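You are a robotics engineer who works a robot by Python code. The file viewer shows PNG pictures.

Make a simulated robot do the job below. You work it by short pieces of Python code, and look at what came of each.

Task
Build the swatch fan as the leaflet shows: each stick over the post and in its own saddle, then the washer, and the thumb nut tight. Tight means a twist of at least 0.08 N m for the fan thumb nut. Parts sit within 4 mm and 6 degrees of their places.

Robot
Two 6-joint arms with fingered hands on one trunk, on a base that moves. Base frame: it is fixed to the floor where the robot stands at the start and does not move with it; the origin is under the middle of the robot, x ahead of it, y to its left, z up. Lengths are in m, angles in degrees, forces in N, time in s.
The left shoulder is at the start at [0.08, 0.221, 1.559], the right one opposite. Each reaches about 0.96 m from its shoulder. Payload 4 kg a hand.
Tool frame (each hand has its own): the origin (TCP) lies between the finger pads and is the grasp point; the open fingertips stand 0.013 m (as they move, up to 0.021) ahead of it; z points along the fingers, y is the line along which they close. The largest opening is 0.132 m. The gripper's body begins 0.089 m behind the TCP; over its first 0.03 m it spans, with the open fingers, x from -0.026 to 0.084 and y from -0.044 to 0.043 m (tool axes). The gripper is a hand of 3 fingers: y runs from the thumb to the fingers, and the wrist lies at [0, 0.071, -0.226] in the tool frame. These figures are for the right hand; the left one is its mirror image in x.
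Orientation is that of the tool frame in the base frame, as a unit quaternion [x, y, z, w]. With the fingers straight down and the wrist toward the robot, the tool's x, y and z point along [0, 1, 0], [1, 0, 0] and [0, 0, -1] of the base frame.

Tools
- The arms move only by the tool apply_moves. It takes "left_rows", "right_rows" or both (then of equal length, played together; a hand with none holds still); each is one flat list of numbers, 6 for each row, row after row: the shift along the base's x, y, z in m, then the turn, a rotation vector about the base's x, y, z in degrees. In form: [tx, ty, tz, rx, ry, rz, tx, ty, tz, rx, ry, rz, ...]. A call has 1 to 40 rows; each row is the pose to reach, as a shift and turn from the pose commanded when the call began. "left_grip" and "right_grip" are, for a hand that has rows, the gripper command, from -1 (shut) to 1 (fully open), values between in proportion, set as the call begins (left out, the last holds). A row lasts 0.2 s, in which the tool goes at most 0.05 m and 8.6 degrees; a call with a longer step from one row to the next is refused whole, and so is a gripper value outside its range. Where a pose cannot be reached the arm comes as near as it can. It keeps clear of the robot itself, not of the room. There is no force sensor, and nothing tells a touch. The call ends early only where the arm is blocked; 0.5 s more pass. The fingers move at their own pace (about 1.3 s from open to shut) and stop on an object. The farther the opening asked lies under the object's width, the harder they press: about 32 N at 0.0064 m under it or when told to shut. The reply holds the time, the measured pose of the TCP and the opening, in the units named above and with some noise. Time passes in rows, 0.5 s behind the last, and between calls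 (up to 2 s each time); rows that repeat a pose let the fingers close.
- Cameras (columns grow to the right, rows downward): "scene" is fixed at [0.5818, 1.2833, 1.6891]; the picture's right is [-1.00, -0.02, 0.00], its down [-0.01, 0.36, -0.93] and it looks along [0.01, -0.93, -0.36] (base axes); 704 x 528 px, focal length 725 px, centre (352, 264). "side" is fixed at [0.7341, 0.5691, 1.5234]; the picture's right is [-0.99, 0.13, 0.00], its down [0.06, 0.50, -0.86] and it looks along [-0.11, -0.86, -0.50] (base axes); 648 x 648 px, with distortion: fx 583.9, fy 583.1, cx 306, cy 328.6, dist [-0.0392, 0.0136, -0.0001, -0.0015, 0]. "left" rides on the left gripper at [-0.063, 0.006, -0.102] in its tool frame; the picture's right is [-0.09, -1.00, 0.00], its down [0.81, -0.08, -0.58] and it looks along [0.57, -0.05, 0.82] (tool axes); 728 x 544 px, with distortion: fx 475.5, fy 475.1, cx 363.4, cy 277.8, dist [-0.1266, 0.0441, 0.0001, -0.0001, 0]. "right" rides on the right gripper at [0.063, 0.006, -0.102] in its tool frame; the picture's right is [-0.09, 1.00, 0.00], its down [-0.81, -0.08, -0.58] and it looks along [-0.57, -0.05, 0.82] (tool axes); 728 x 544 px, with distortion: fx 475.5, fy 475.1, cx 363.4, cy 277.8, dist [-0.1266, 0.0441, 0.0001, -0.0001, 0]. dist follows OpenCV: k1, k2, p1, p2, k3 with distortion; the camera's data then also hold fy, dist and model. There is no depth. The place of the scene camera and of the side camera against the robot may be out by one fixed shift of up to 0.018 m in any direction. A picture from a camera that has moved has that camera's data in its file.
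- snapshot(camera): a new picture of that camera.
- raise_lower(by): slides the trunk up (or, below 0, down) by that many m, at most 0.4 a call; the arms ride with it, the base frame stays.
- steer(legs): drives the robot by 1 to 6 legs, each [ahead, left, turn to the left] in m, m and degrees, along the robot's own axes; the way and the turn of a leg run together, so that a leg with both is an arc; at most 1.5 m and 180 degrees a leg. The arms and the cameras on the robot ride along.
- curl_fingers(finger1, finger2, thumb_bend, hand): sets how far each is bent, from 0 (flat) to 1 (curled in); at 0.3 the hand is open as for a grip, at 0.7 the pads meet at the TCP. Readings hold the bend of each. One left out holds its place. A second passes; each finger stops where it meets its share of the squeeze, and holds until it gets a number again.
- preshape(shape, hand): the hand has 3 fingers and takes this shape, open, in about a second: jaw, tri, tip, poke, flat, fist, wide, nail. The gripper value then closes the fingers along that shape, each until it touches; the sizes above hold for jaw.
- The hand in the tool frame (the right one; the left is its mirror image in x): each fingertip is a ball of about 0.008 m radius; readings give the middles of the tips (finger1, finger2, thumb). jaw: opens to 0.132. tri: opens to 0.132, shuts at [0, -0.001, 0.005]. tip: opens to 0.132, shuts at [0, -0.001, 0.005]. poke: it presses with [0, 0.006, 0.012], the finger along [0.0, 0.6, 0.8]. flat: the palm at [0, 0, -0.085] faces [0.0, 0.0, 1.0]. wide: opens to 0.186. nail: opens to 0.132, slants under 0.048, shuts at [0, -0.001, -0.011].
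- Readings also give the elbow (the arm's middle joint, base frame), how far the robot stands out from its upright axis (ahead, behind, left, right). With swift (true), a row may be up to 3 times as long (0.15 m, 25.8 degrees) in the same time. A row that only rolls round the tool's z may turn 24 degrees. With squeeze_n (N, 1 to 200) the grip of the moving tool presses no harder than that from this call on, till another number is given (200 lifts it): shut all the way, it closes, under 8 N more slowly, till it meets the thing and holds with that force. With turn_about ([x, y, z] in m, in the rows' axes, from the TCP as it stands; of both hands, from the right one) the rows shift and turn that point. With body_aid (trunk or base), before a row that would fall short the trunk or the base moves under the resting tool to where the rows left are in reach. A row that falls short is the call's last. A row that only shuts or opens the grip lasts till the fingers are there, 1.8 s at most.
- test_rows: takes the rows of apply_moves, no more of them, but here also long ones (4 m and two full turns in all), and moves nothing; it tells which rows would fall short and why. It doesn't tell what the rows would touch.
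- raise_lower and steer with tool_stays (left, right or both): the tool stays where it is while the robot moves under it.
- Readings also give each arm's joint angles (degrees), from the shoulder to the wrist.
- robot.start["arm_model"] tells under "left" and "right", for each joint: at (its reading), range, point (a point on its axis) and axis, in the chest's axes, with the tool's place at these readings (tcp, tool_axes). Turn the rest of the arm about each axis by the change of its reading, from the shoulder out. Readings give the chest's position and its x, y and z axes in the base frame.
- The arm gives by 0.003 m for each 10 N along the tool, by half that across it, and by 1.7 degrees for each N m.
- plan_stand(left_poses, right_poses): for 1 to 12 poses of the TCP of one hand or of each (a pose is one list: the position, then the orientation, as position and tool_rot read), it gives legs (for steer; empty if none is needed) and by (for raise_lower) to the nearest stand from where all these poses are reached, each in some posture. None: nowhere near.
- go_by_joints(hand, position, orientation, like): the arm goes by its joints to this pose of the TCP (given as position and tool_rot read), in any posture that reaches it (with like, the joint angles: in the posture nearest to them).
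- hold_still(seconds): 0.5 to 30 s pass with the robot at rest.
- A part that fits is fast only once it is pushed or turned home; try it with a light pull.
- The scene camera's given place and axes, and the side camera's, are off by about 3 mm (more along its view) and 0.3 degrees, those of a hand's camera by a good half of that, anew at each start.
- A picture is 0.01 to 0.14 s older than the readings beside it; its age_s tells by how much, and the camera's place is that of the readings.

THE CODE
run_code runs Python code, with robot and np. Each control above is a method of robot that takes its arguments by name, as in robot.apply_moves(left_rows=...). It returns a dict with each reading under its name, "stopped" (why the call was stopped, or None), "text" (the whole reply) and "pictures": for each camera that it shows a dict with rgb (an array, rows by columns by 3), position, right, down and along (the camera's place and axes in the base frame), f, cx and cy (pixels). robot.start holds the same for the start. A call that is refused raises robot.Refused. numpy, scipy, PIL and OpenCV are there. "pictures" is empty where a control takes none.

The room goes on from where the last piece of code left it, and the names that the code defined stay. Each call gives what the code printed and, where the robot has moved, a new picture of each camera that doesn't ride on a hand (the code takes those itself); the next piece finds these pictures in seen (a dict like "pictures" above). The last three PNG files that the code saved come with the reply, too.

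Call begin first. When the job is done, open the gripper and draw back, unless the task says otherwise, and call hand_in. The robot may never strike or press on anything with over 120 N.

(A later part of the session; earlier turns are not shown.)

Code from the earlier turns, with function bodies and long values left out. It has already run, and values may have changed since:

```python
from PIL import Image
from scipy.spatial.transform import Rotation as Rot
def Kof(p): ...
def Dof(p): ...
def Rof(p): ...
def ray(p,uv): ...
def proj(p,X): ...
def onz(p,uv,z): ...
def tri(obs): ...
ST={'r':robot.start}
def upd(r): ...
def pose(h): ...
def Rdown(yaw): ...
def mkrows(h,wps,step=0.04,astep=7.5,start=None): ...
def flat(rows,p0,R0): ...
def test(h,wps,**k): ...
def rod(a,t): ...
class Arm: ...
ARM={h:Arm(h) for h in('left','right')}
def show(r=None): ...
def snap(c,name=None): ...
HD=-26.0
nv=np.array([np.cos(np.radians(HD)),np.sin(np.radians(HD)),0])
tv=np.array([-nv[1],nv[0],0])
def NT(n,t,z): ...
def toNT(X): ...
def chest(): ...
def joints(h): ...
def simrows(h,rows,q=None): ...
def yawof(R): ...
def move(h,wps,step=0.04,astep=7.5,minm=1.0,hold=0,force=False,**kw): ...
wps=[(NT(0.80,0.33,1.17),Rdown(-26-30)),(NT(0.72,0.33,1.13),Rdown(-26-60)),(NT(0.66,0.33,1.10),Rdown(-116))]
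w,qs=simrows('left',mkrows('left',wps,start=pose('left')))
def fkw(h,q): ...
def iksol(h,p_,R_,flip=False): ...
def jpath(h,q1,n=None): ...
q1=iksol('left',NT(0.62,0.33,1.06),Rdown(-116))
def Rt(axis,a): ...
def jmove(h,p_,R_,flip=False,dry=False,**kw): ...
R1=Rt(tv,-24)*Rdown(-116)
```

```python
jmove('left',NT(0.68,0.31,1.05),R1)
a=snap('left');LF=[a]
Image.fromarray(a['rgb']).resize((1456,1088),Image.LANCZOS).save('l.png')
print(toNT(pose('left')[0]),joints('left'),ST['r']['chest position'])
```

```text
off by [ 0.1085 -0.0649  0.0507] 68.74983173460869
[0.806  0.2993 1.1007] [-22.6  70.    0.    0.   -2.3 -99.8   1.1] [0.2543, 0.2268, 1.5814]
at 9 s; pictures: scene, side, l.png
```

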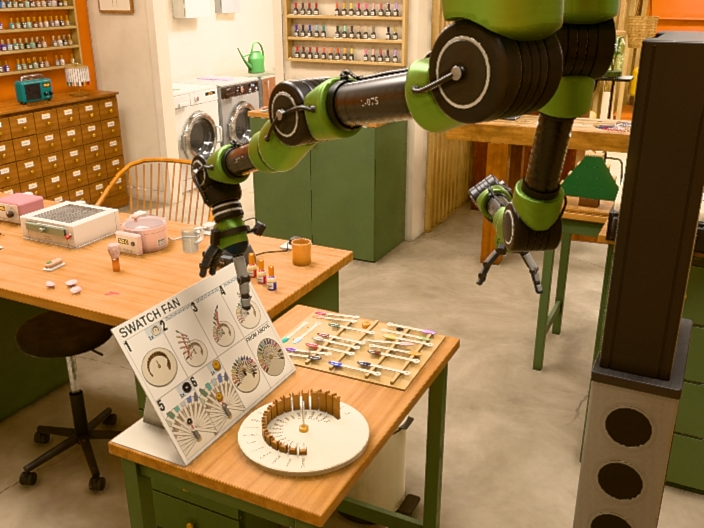

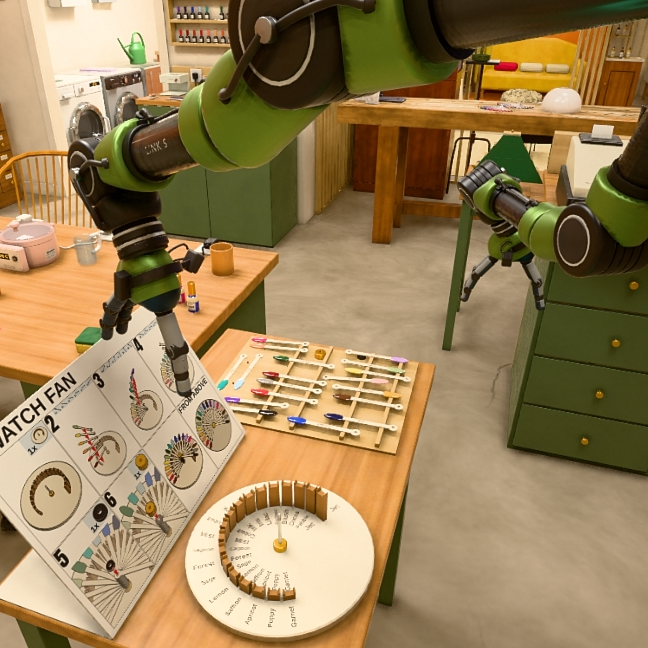

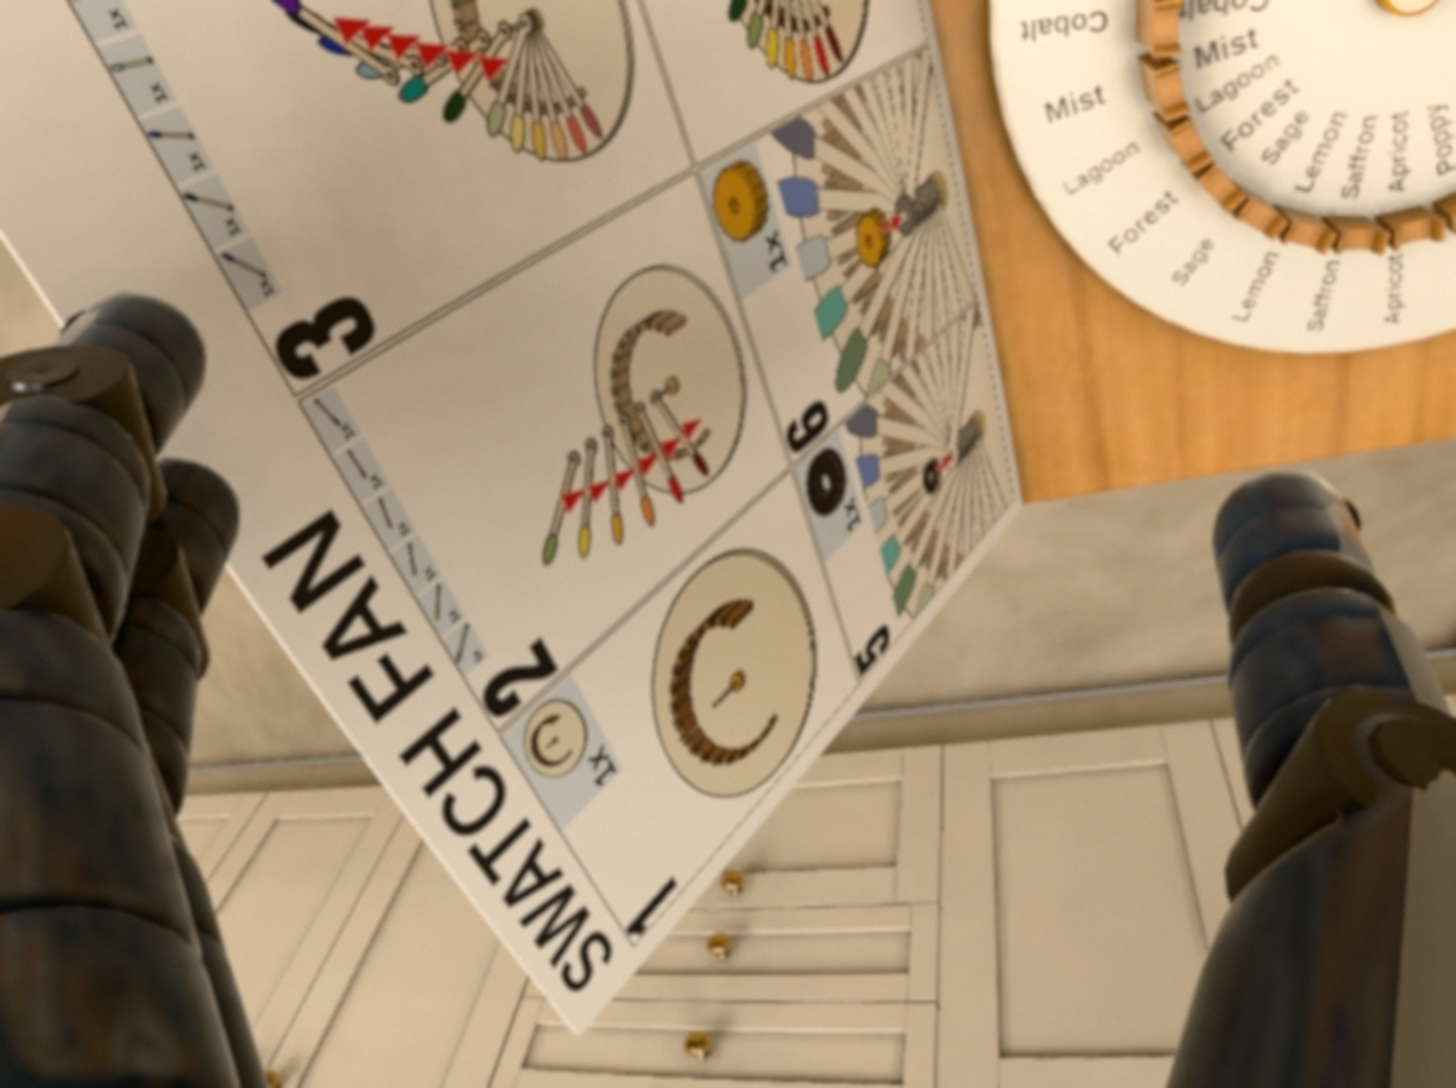

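```python
print(ST['r']['text'])
def gbj(h,p_,R_,like=None):
    if like is None: like=iksol(h,p_,R_)
    r=upd(robot.go_by_joints(hand=h,position=[float(x) for x in p_],orientation=[float(x) for x in R_.as_quat()],like=[float(x) for x in like]))
    return r
r=gbj('left',NT(0.68,0.31,1.05),R1);print(r['text'])
a=snap('left');LF.append(a)
Image.fromarray(a['rgb']).resize((1456,1088),Image.LANCZOS).save('l.png')
```

```text
time_s: 9.0
left_position: [0.8556, -0.0843, 1.1007]
left_tool_rot: [0.932, 0.351, 0.054, 0.073]
left_gripper_width: 0.1319
left_shape: jaw
left_bend: [0.3, 0.3, 0.3]
left_fingertips: [[-0.0128, 0.0746, 0.0047], [0.0122, 0.0742, 0.0047], [-0.0008, -0.0754, 0.0041]]
left_joint angles: [-22.6, 70.0, 0.0, 0.0, -2.3, -99.8, 1.1]
left_elbow: [0.6638, 0.1208, 1.4902]
left hand out of reach, approached as far as the arm can: row 5 (row 5: joint 3 at its end (1 is at the shoulder); short by 0.014 m and 6.0 degrees)
right_position: [0.2041, -0.4273, 0.9658]
right_tool_rot: [0.848, 0.529, 0.0, -0.001]
right_gripper_width: 0.1319
right_shape: jaw
right_bend: [0.3, 0.3, 0.3]
right_fingertips: [[0.0119, 0.0745, 0.005], [-0.0123, 0.0742, 0.0057], [-0.0006, -0.0759, 0.0045]]
right_joint angles: [58.9, 11.6, 0.0, 80.1, -36.0, -110.8, -66.3]
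right_elbow: [0.2351, -0.1119, 1.2242]
left joints allow a turn about the tool's z of: [10.0, -10.0]
trunk travel left (down, up): [-0.835, 0.005]
robot x, y, heading: [0.251, 0.2348, -26.0]
stands out: [0.77, 0.29, 0.312, 0.664]
chest position: [0.2543, 0.2268, 1.5814]
chest axes: [[0.8981, -0.4398, -0.0028], [0.4398, 0.8981, 0.0016], [0.0018, -0.0026, 1.0]]
time_s: 12.9
left_position: [0.7461, -0.0188, 1.0499]
left_tool_rot: [0.954, -0.219, 0.201, 0.045]
left_gripper_width: 0.1319
left_shape: jaw
left_bend: [0.3, 0.3, 0.3]
left_fingertips: [[-0.0128, 0.0746, 0.0047], [0.0122, 0.0742, 0.0047], [-0.0008, -0.0754, 0.0041]]
left_joint angles: [-38.0, 16.1, 0.0, 84.4, -46.6, -106.1, -54.3]
left_elbow: [0.4809, 0.2662, 1.2326]
right_position: [0.204, -0.4274, 0.9658]
right_tool_rot: [0.848, 0.529, 0.0, -0.001]
right_gripper_width: 0.1319
right_shape: jaw
right_bend: [0.3, 0.3, 0.3]
right_fingertips: [[0.0119, 0.0745, 0.005], [-0.0123, 0.0742, 0.0057], [-0.0006, -0.0759, 0.0045]]
right_joint angles: [58.8, 11.7, 0.0, 79.9, -36.0, -110.8, -66.1]
right_elbow: [0.2376, -0.1143, 1.221]
trunk travel left (down, up): [-0.835, 0.005]
robot x, y, heading: [0.251, 0.2348, -26.0]
stands out: [0.579, 0.29, 0.319, 0.664]
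chest position: [0.2529, 0.2283, 1.5809]
chest axes: [[0.8981, -0.4398, -0.0018], [0.4398, 0.8981, 0.0016], [0.0009, -0.0022, 1.0]]
at 13 s; pictures: scene, side, l.png
```

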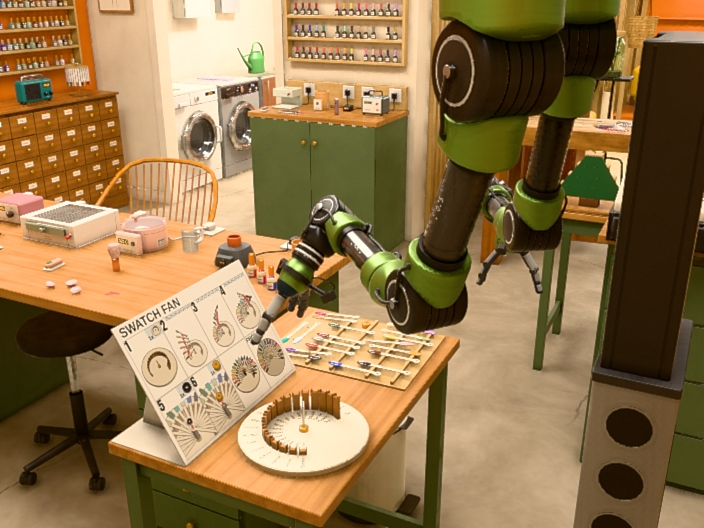

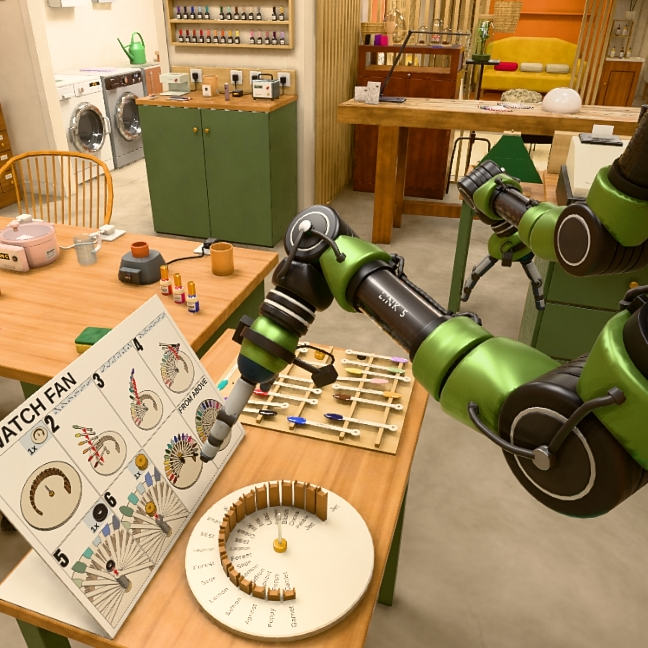

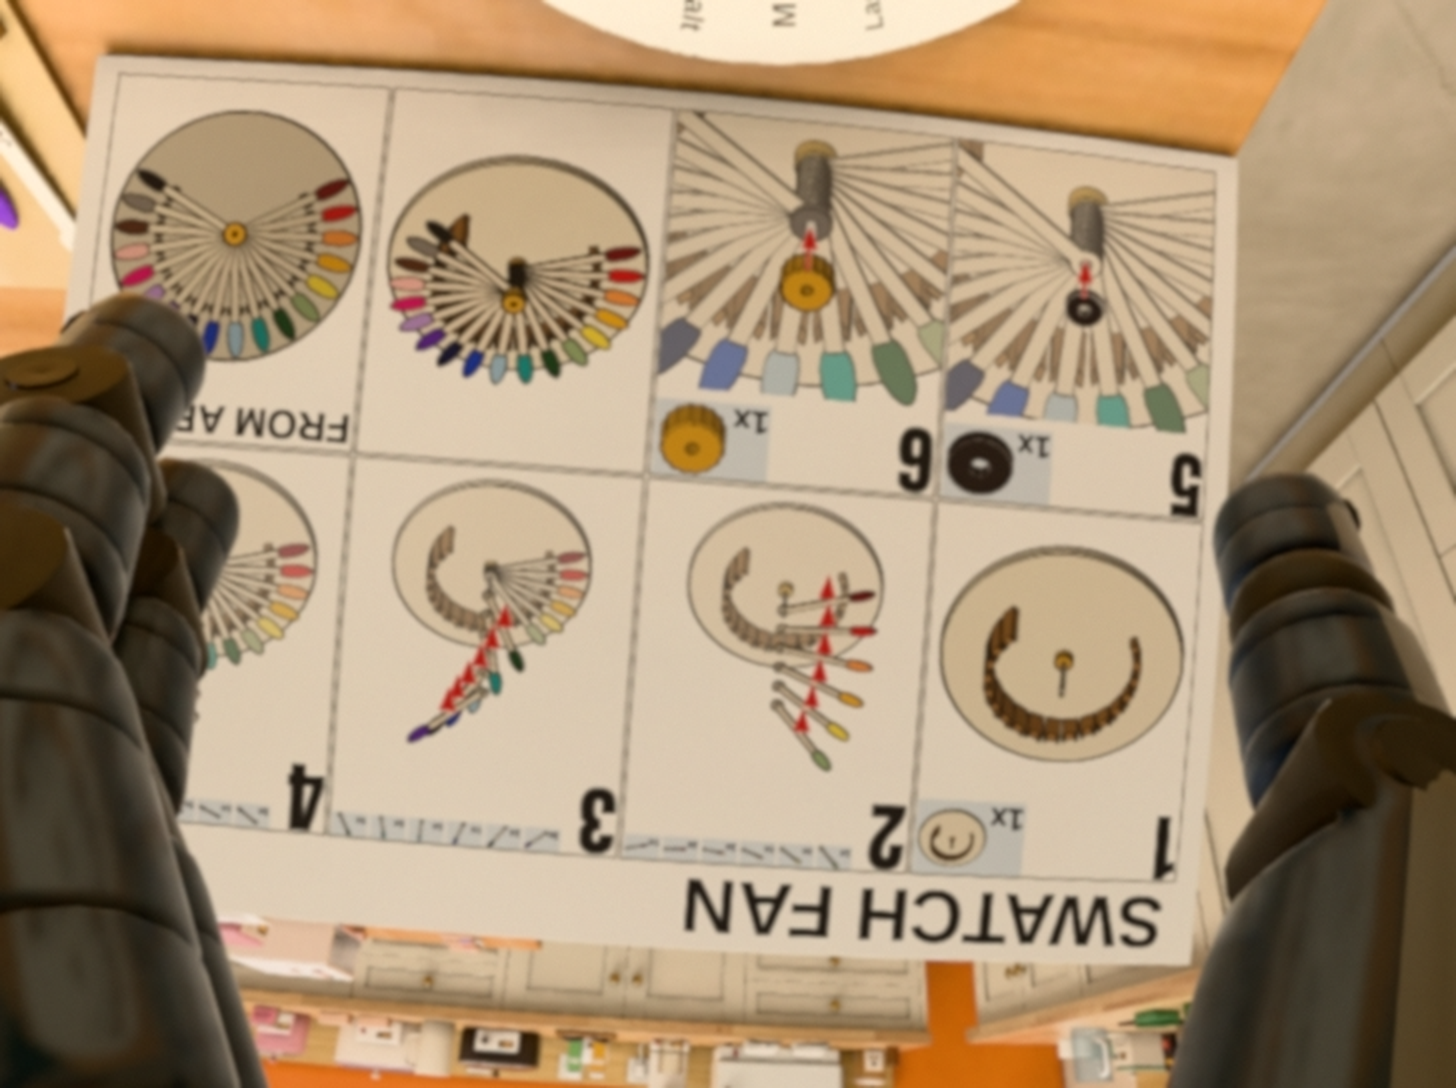

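```python
move('left',[(NT(0.71,0.20,1.03),R1)])
a=snap('left');LF.append(a)
Image.fromarray(a['rgb'][::-1,::-1]).resize((1456,1088),Image.LANCZOS).save('l.png')
move('left',[(NT(0.62,0.45,1.03),R1),(NT(0.55,0.66,0.98),Rt(tv,-10)*Rdown(-116))])
print(joints('left'))
for n,t,z,yaw,tilt in [(0.60,-0.10,0.98,64,0),(0.60,-0.10,0.98,-116,0),(0.60,-0.10,0.95,-26,0)]:
    print(iksol('right',NT(n,t,z),Rdown(yaw)))
```

```text
[  9.8 -11.4   0.  107.1 -37.9 -80.4 -94.7]
[  17.7039    5.5043    0.       89.7195  -38.0815  -82.8408 -107.1553]
[  33.99     15.5725    0.       76.5384   35.2898 -112.92     63.9701]
[  22.8539   21.3956    0.       63.0064  -17.0127 -121.0473  -26.9297]
at 17 s; pictures: scene, side, l.png
```

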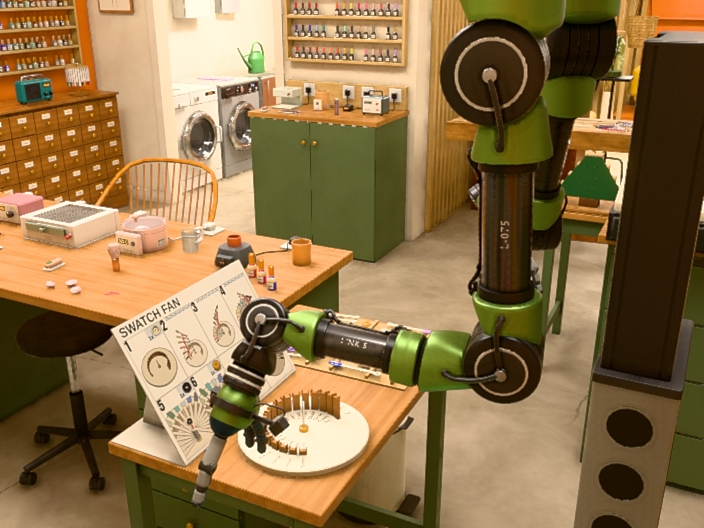

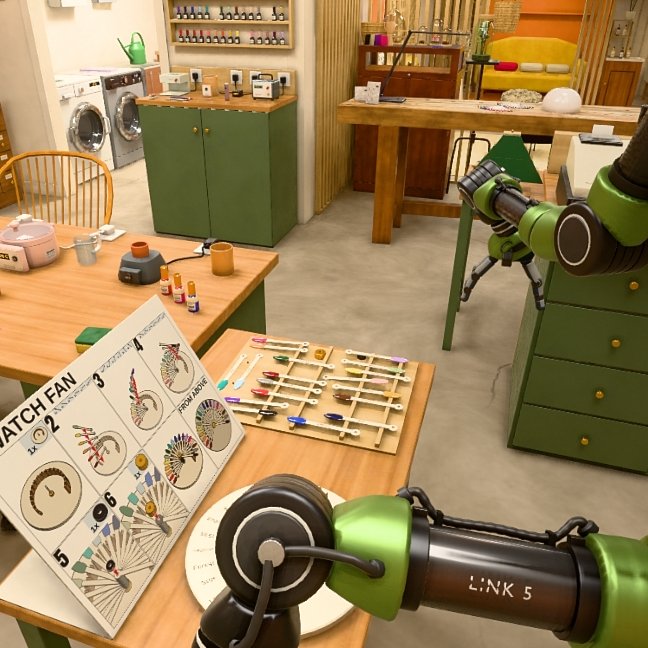

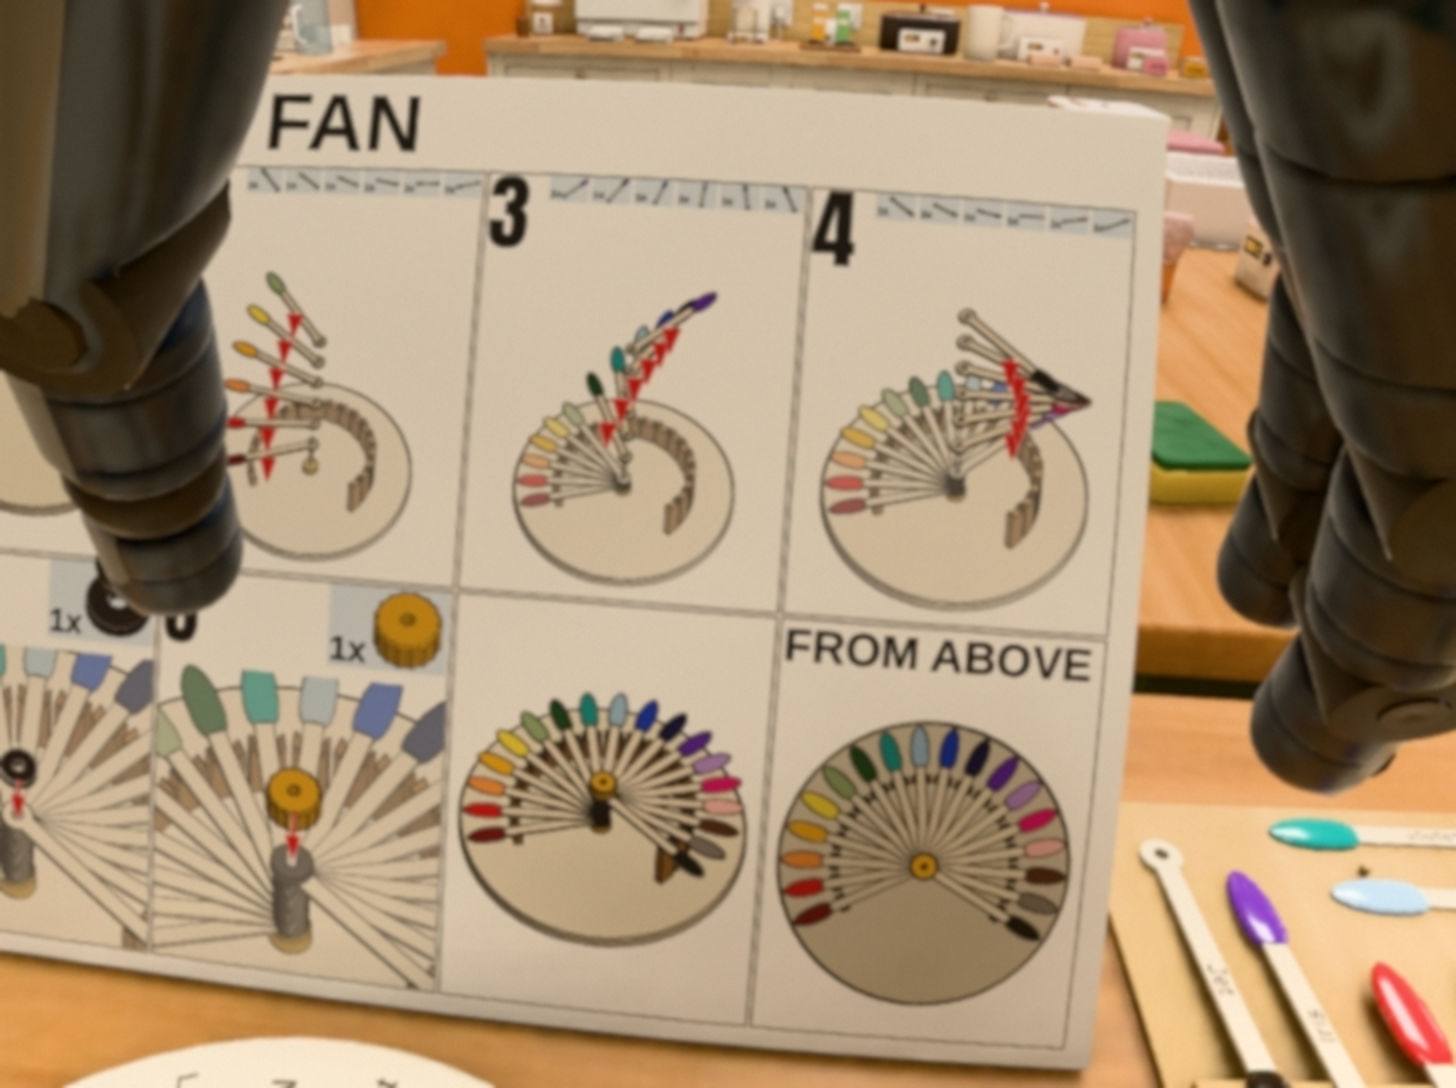

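```python
move('left',[(NT(0.35,0.85,0.98),Rt(tv,-10)*Rdown(-100))])
print(joints('left'))
jmove('right',NT(0.56,-0.10,0.97),Rdown(64),dry=True)
```

```text
off by [0.0017 0.0016 0.0024] 0.38802807146305823
[  63.   -16.3    0.   112.1  -21.2  -63.2 -129.3]
[  20.   -0.    0.   95.  -38.  -81. -108.]
[ 0.3981 -0.2773  0.9662] [ 0.02 -0.   -1.  ] -16
[ 0.4259 -0.2597  0.9648] [ 0.04 -0.   -1.  ] -6
[ 0.4515 -0.2401  0.9639] [ 0.05  0.01 -1.  ] 4
[ 0.4749 -0.219   0.9636] [ 0.05  0.01 -1.  ] 14
[ 0.4961 -0.1966  0.9638] [ 0.05  0.02 -1.  ] 24
[ 0.5151 -0.1733  0.9645] [ 0.04  0.02 -1.  ] 34
[ 0.532  -0.1493  0.9658] [ 0.03  0.02 -1.  ] 44
[ 0.5469 -0.1248  0.9676] [ 0.02  0.01 -1.  ] 54
[ 0.56 -0.1   0.97] [-0.  0. -1.] 64
at 20 s; pictures: scene, side
```

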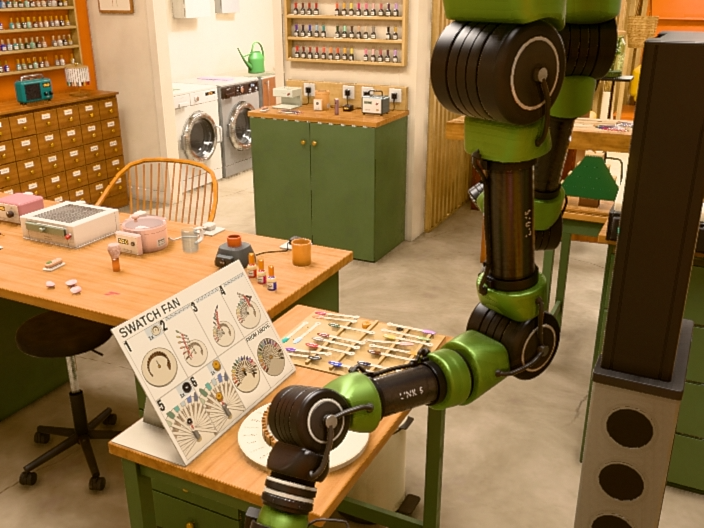

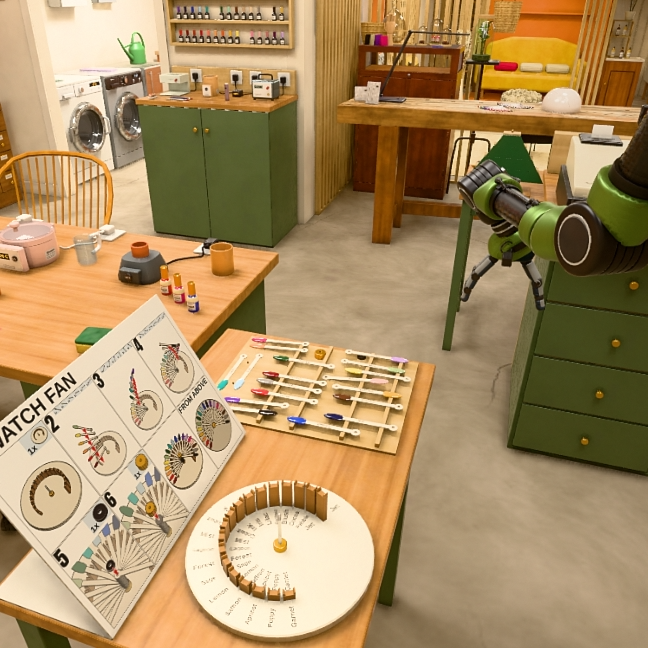

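```python
RK=[]
def big(q,name,s=2,rot=False,crop=None):
    im=q['rgb']
    if crop: im=im[crop[1]:crop[3],crop[0]:crop[2]]
    if rot: im=im[::-1,::-1]
    Image.fromarray(im).resize((int(im.shape[1]*s),int(im.shape[0]*s)),Image.BICUBIC).save(name)
jmove('right',NT(0.52,-0.10,0.97),Rdown(64))
RK.append(snap('right'));big(RK[-1],'a.png')
move('right',[(NT(0.65,-0.10,0.95),Rdown(64))])
RK.append(snap('right'));big(RK[-1],'b.png')
print(joints('right'))
```

```text
[  15.7   12.8    0.    75.6  -39.   -78.7 -101.2]
at 25 s; pictures: scene, side, a.png, b.png
```

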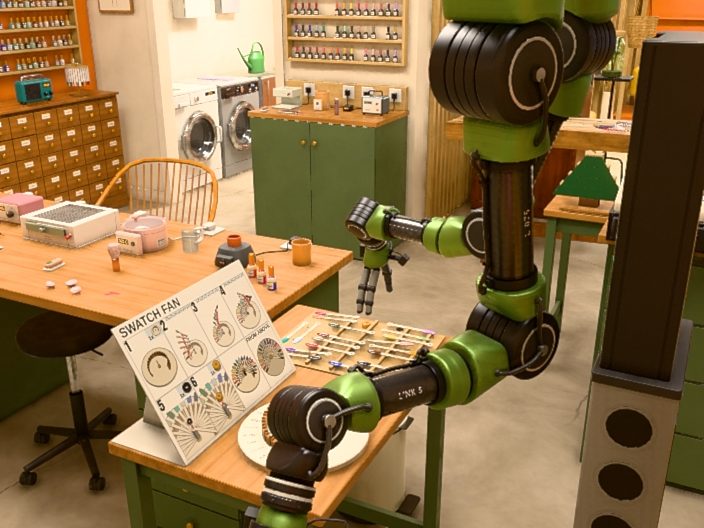

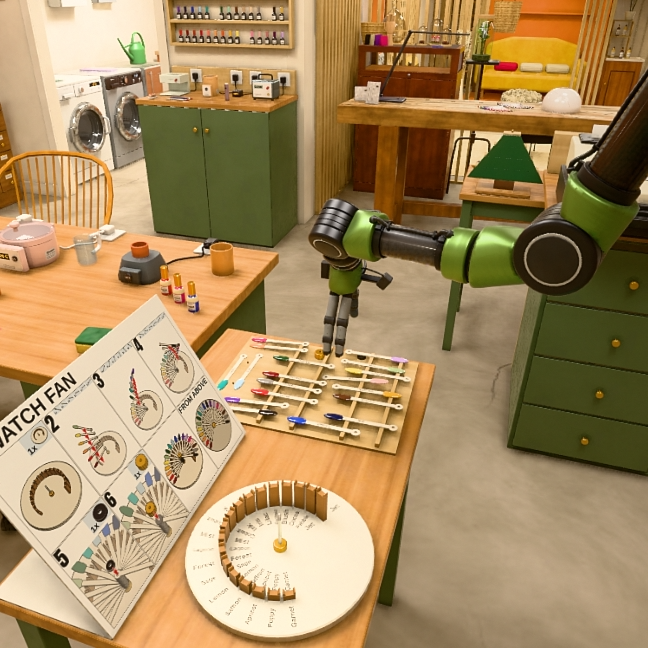

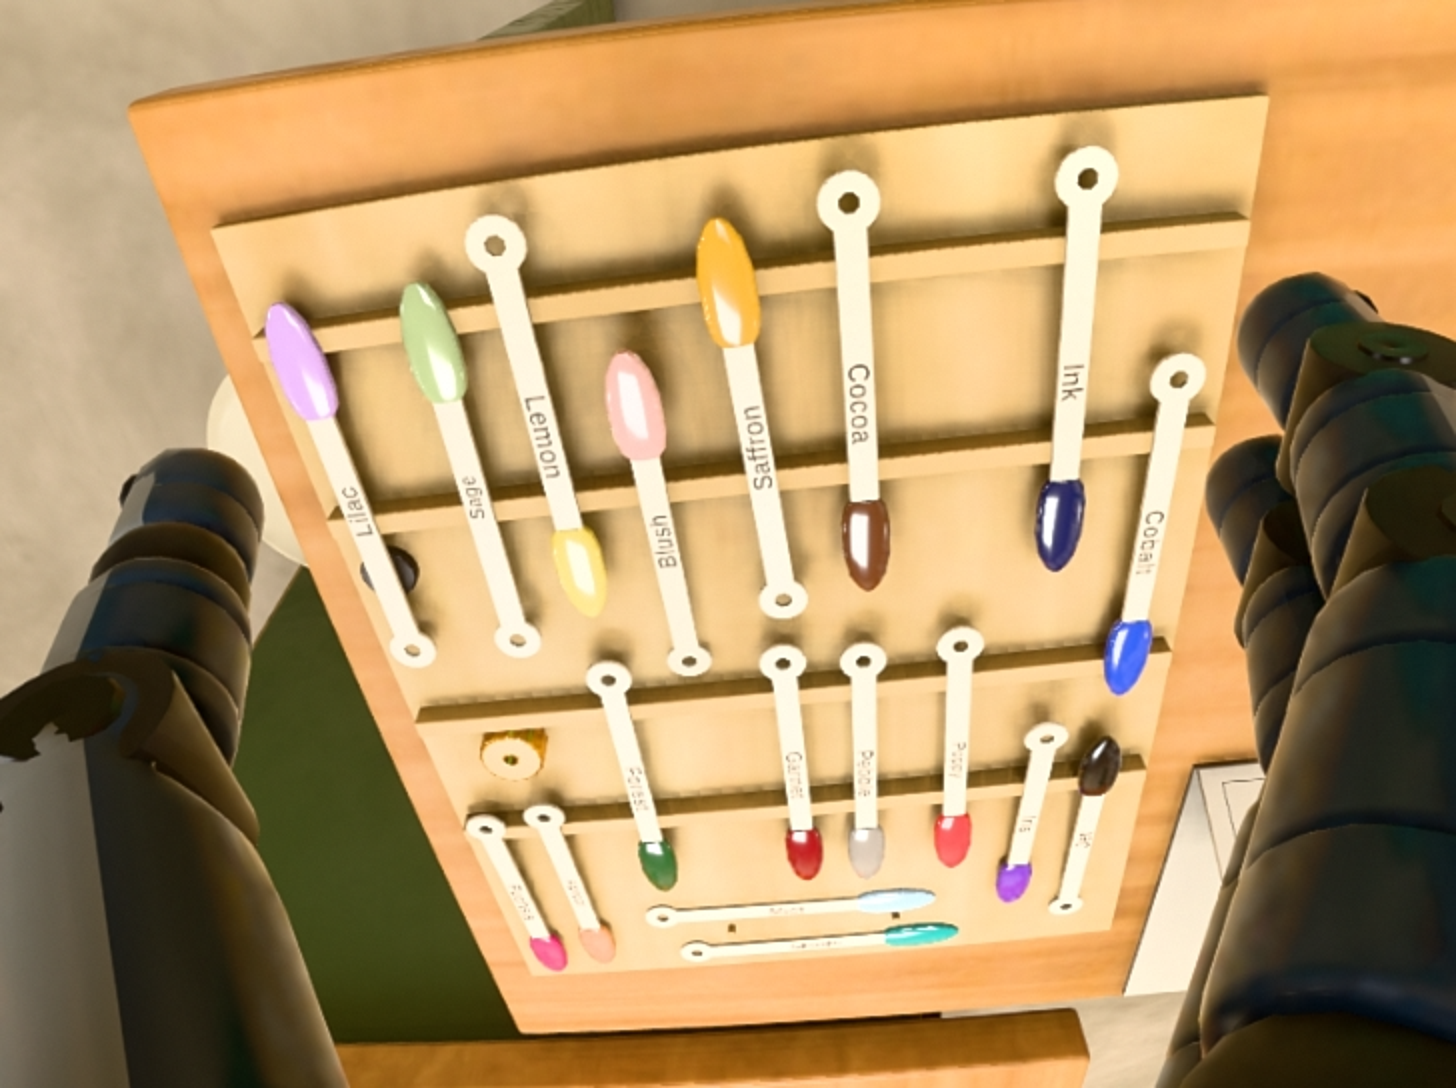

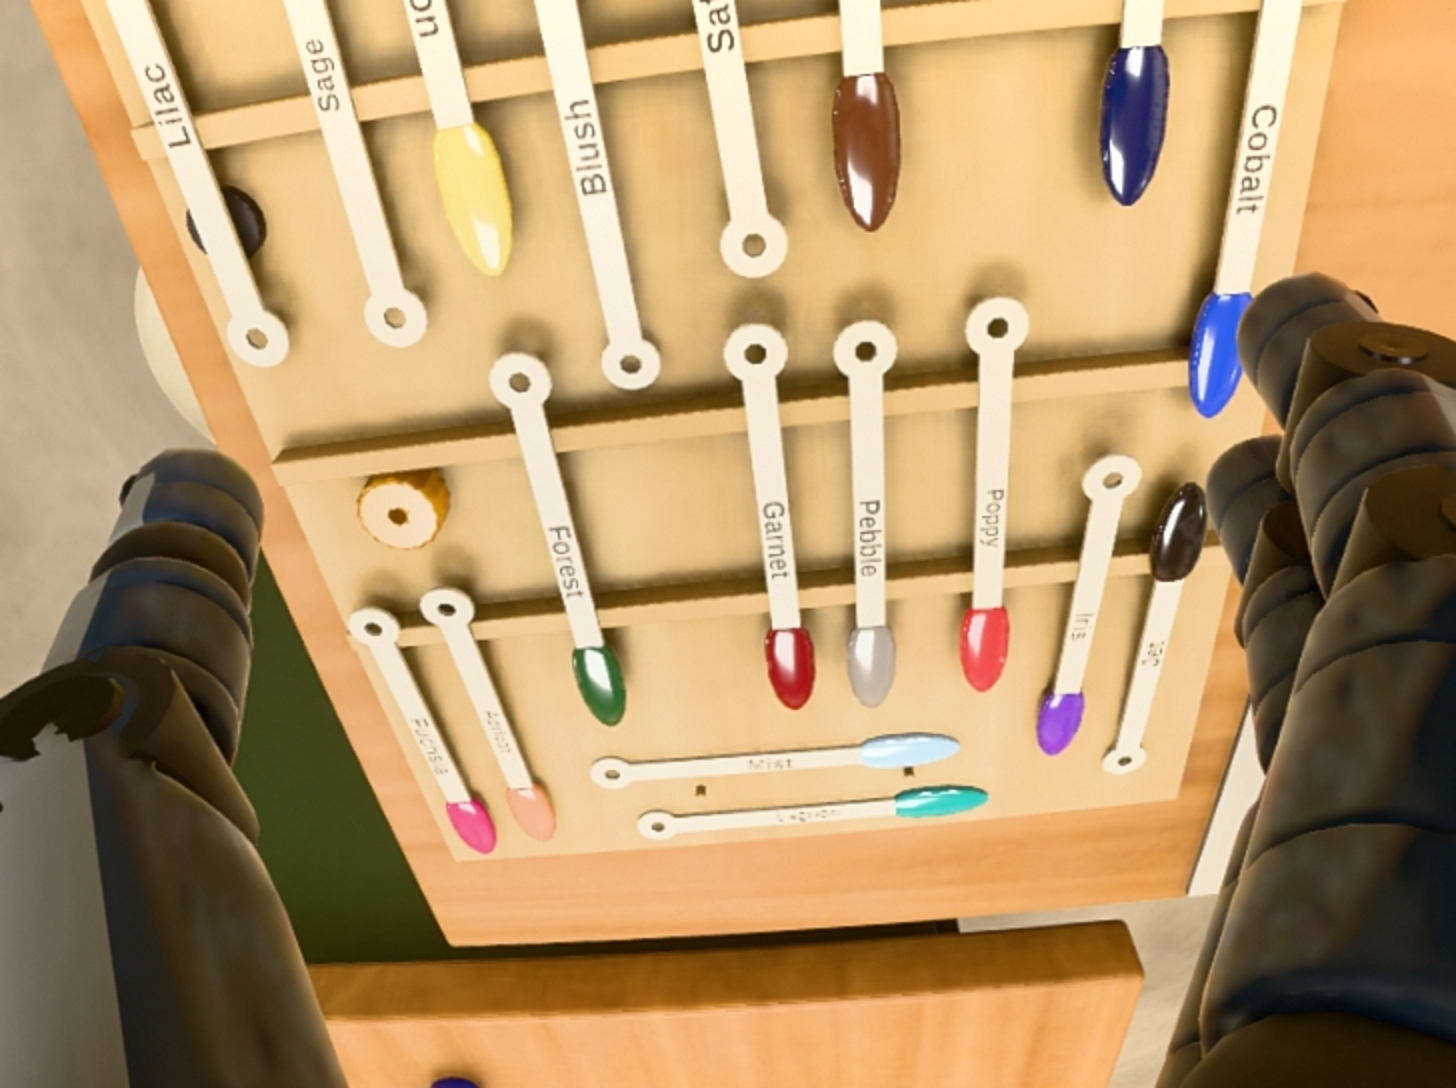

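```python
A=dict(Lilac=[(413,650),None],Sage=[(517,639),None],Blush=[(689,660),None],Saffron=[(783,599),None],Forest=[(608,680),(668,889)],Garnet=[(783,663),(807,879)],Pebble=[(863,661),(867,878)],Poppy=[(961,646),(950,866)],Iris=[(1047,739),(1011,902)],Jet=[(1066,906),(1110,736)],Fuchsia=[(486,829),(559,970)],Apricot=[(544,817),(607,961)],Mist=[(662,916),(935,898)],Lagoon=[(697,952),(958,932)],Lemon=[None,(594,614)],Cocoa=[None,(869,589)],Ink=[None,(1056,571)],Cobalt=[None,(1121,693)],nut=[(511,760),None])
B=dict(Lilac=[(257,338),None],Sage=[(395,317),None],Blush=[(631,363),None],Saffron=[(754,244),None],Forest=[(520,382),(612,725)],Garnet=[(756,353),(794,709)],Pebble=[(865,350),(871,707)],Poppy=[(998,327),(982,691)],Iris=[(1112,480),(1054,754)],Jet=[(1124,760),(1191,482)],Fuchsia=[(374,628),(487,853)],Apricot=[(447,609),(545,840)],Mist=[(612,773),(959,745)],Lagoon=[(658,826),(988,796)],Lemon=[None,(494,275)],Cocoa=[None,(871,231)],Ink=[None,(1127,205)],Cobalt=[None,(1206,417)],nut=[(398,516),None])
h2=lambda u:(np.array(u)+0.5)/2-0.5
for k in A:
    o=[]
    for i in(0,1):
        if A[k][i]:
            X,e=tri([(RK[0],h2(A[k][i])),(RK[1],h2(B[k][i]))]);o.append(X);print(k,i,toNT(X),e[0])
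    if len(o)==2: print('   len',np.linalg.norm(o[0]-o[1]))
for nm,a_,b_ in [('boardcorner',(531,975),(456,861)),('bc2',(1111,930),(1177,799)),('peg',(732,927),(701,789)),('rail3top',(418,722),(274,463)),('tablecorner',(520,1031),(450,943))]:
    X,e=tri([(RK[0],h2(a_)),(RK[1],h2(b_))]);print(nm,toNT(X),e[0])
```

```text
Lilac 0 [ 0.6653 -0.2236  0.8228] [ 0. -0.]
Sage 0 [ 0.6644 -0.1856  0.8216] [ 0.2 -0.1]
Blush 0 [ 0.687  -0.128   0.8131] [ 0. -0.]
Saffron 0 [ 0.655  -0.0923  0.8223] [-0.1  0. ]
Forest 0 [ 0.6853 -0.1567  0.8228] [ 0.1 -0. ]
Forest 1 [ 0.8132 -0.1524  0.8218] [-0.6  0.2]
   len 0.12787884471564992
Garnet 0 [ 0.6834 -0.0939  0.8226] [-0.1  0. ]
Garnet 1 [ 0.8115 -0.0906  0.8219] [-0.3  0. ]
   len 0.1281645546489681
Pebble 0 [ 0.6849 -0.0658  0.823 ] [-0.3 -0. ]
Pebble 1 [ 0.8122 -0.0647  0.8229] [-0.6 -0. ]
   len 0.1273223182082192
Poppy 0 [ 0.6814 -0.0313  0.823 ] [-0.4 -0.1]
Poppy 1 [ 0.81   -0.0278  0.8215] [-0. -0.]
   len 0.12875559472614145
Iris 0 [0.7275 0.003  0.8273] [-0.7 -0.2]
Iris 1 [0.8544 0.0048 0.8124] [-0.7 -0.2]
   len 0.12776309695029908
Jet 0 [0.8594 0.0315 0.8138] [-0.6 -0.2]
Jet 1 [0.7329 0.0289 0.8233] [-1.2 -0.4]
   len 0.12692051639972274
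Fuchsia 0 [ 0.7631 -0.2212  0.8236] [ 0.1 -0.1]
Fuchsia 1 [ 0.8914 -0.2186  0.8118] [-0.1  0.1]
   len 0.12894462932617926
Apricot 0 [ 0.7579 -0.1957  0.8231] [-0.  0.]
Apricot 1 [ 0.8841 -0.1927  0.8123] [-0.3  0.2]
   len 0.12666554109756623
Mist 0 [ 0.8483 -0.1598  0.8116] [-0.  0.]
Mist 1 [ 0.842  -0.0322  0.8154] [-0.4 -0.1]
   len 0.12780571688369846
Lagoon 0 [ 0.8783 -0.1465  0.8131] [-0.1  0. ]
Lagoon 1 [ 0.87   -0.0199  0.8165] [-0.3 -0.1]
   len 0.12694797972236038
Lemon 1 [ 0.6566 -0.1573  0.8208] [-0.4  0.1]
Cocoa 1 [ 0.6547 -0.0634  0.8208] [-0.4 -0. ]
Ink 1 [ 0.6525 -0.0005  0.8216] [-0.7 -0.1]
Cobalt 1 [0.7142 0.0315 0.8194] [-1.3 -0.4]
nut 0 [ 0.7227 -0.201   0.8236] [ 0.1 -0.1]
boardcorner [ 0.901  -0.2356  0.808 ] [ 0.2 -0.2]
bc2 [0.89   0.0595 0.8098] [-0.6 -0.3]
peg [ 0.8584 -0.1275  0.813 ] [-0.1  0. ]
rail3top [ 0.7039 -0.2342  0.8193] [-0.2  0.1]
tablecorner [ 0.9684 -0.2584  0.8031] [ 0.1 -0.1]
at 25 s; pictures: none, as the robot has not moved
```

```python
JG=[]
move('right',[(NT(0.56,0.05,0.98),Rdown(64)),(NT(0.55,0.31,0.98),Rdown(64))])
JG.append(snap('right'));big(JG[-1],'a.png')
print(joints('right'))
move('right',[(NT(0.63,0.36,0.97),Rdown(20))],minm=0)
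JG.append(snap('right'));big(JG[-1],'b.png')
print(joints('right'))
```

```text
NOT MOVED margin -2.3104291047346237
[[  13.    9.    0.   81.  -39.  -82. -100.]
 [   9.    5.    0.   87.  -39.  -86.  -99.]
 [   5.    2.    0.   92.  -40.  -89.  -97.]
 [   1.   -1.    0.   96.  -40.  -93.  -94.]
 [  -4.   -4.    0.  100.  -40.  -97.  -92.]
 [  -9.   -3.    0.  100.  -40. -101.  -87.]
 [ -15.   -2.    0.   99.  -40. -105.  -82.]
 [ -21.   -1.    0.   97.  -39. -108.  -78.]
 [ -26.    1.    0.   95.  -38. -111.  -74.]
 [ -31.    4.    0.   92.  -37. -114.  -69.]
 [ -35.    7.    0.   88.  -36. -116.  -65.]
 [ -39.   10.    0.   84.  -34. -117.  -61.]]
Traceback (most recent call last):
  File "code16", line 3, in <module>
    move('right',[(NT(0.56,0.05,0.98),Rdown(64)),(NT(0.55,0.31,0.98),Rdown(64))])
    ~~~~^^^^^^^^^^^^^^^^^^^^^^^^^^^^^^^^^^^^^^^^^^^^^^^^^^^^^^^^^^^^^^^^^^^^^^^^^
  File "code7", line 25, in move
    print('NOT MOVED margin',w);print(np.round(qs));raise RuntimeError('margin')
                                                    ^^^^^^^^^^^^^^^^^^^^^^^^^^^^
RuntimeError: margin
at 25 s; pictures: none, as the robot has not moved
```

```python
move('right',[(NT(0.58,0.05,0.97),Rdown(75)),(NT(0.56,0.28,0.97),Rdown(100))])
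JG.append(snap('right'));big(JG[-1],'a.png')
print(joints('right'))
move('right',[(NT(0.62,0.24,0.96),Rdown(154))])
JG.append(snap('right'));big(JG[-1],'b.png')
print(joints('right'))
```

```text
[-37.6   1.8   0.   92.8 -40.  -94.3 -91.6]
[ -22.4   -1.8    0.    94.8  -17.2  -56.  -152.6]
at 31 s; pictures: scene, side, a.png, b.png
```

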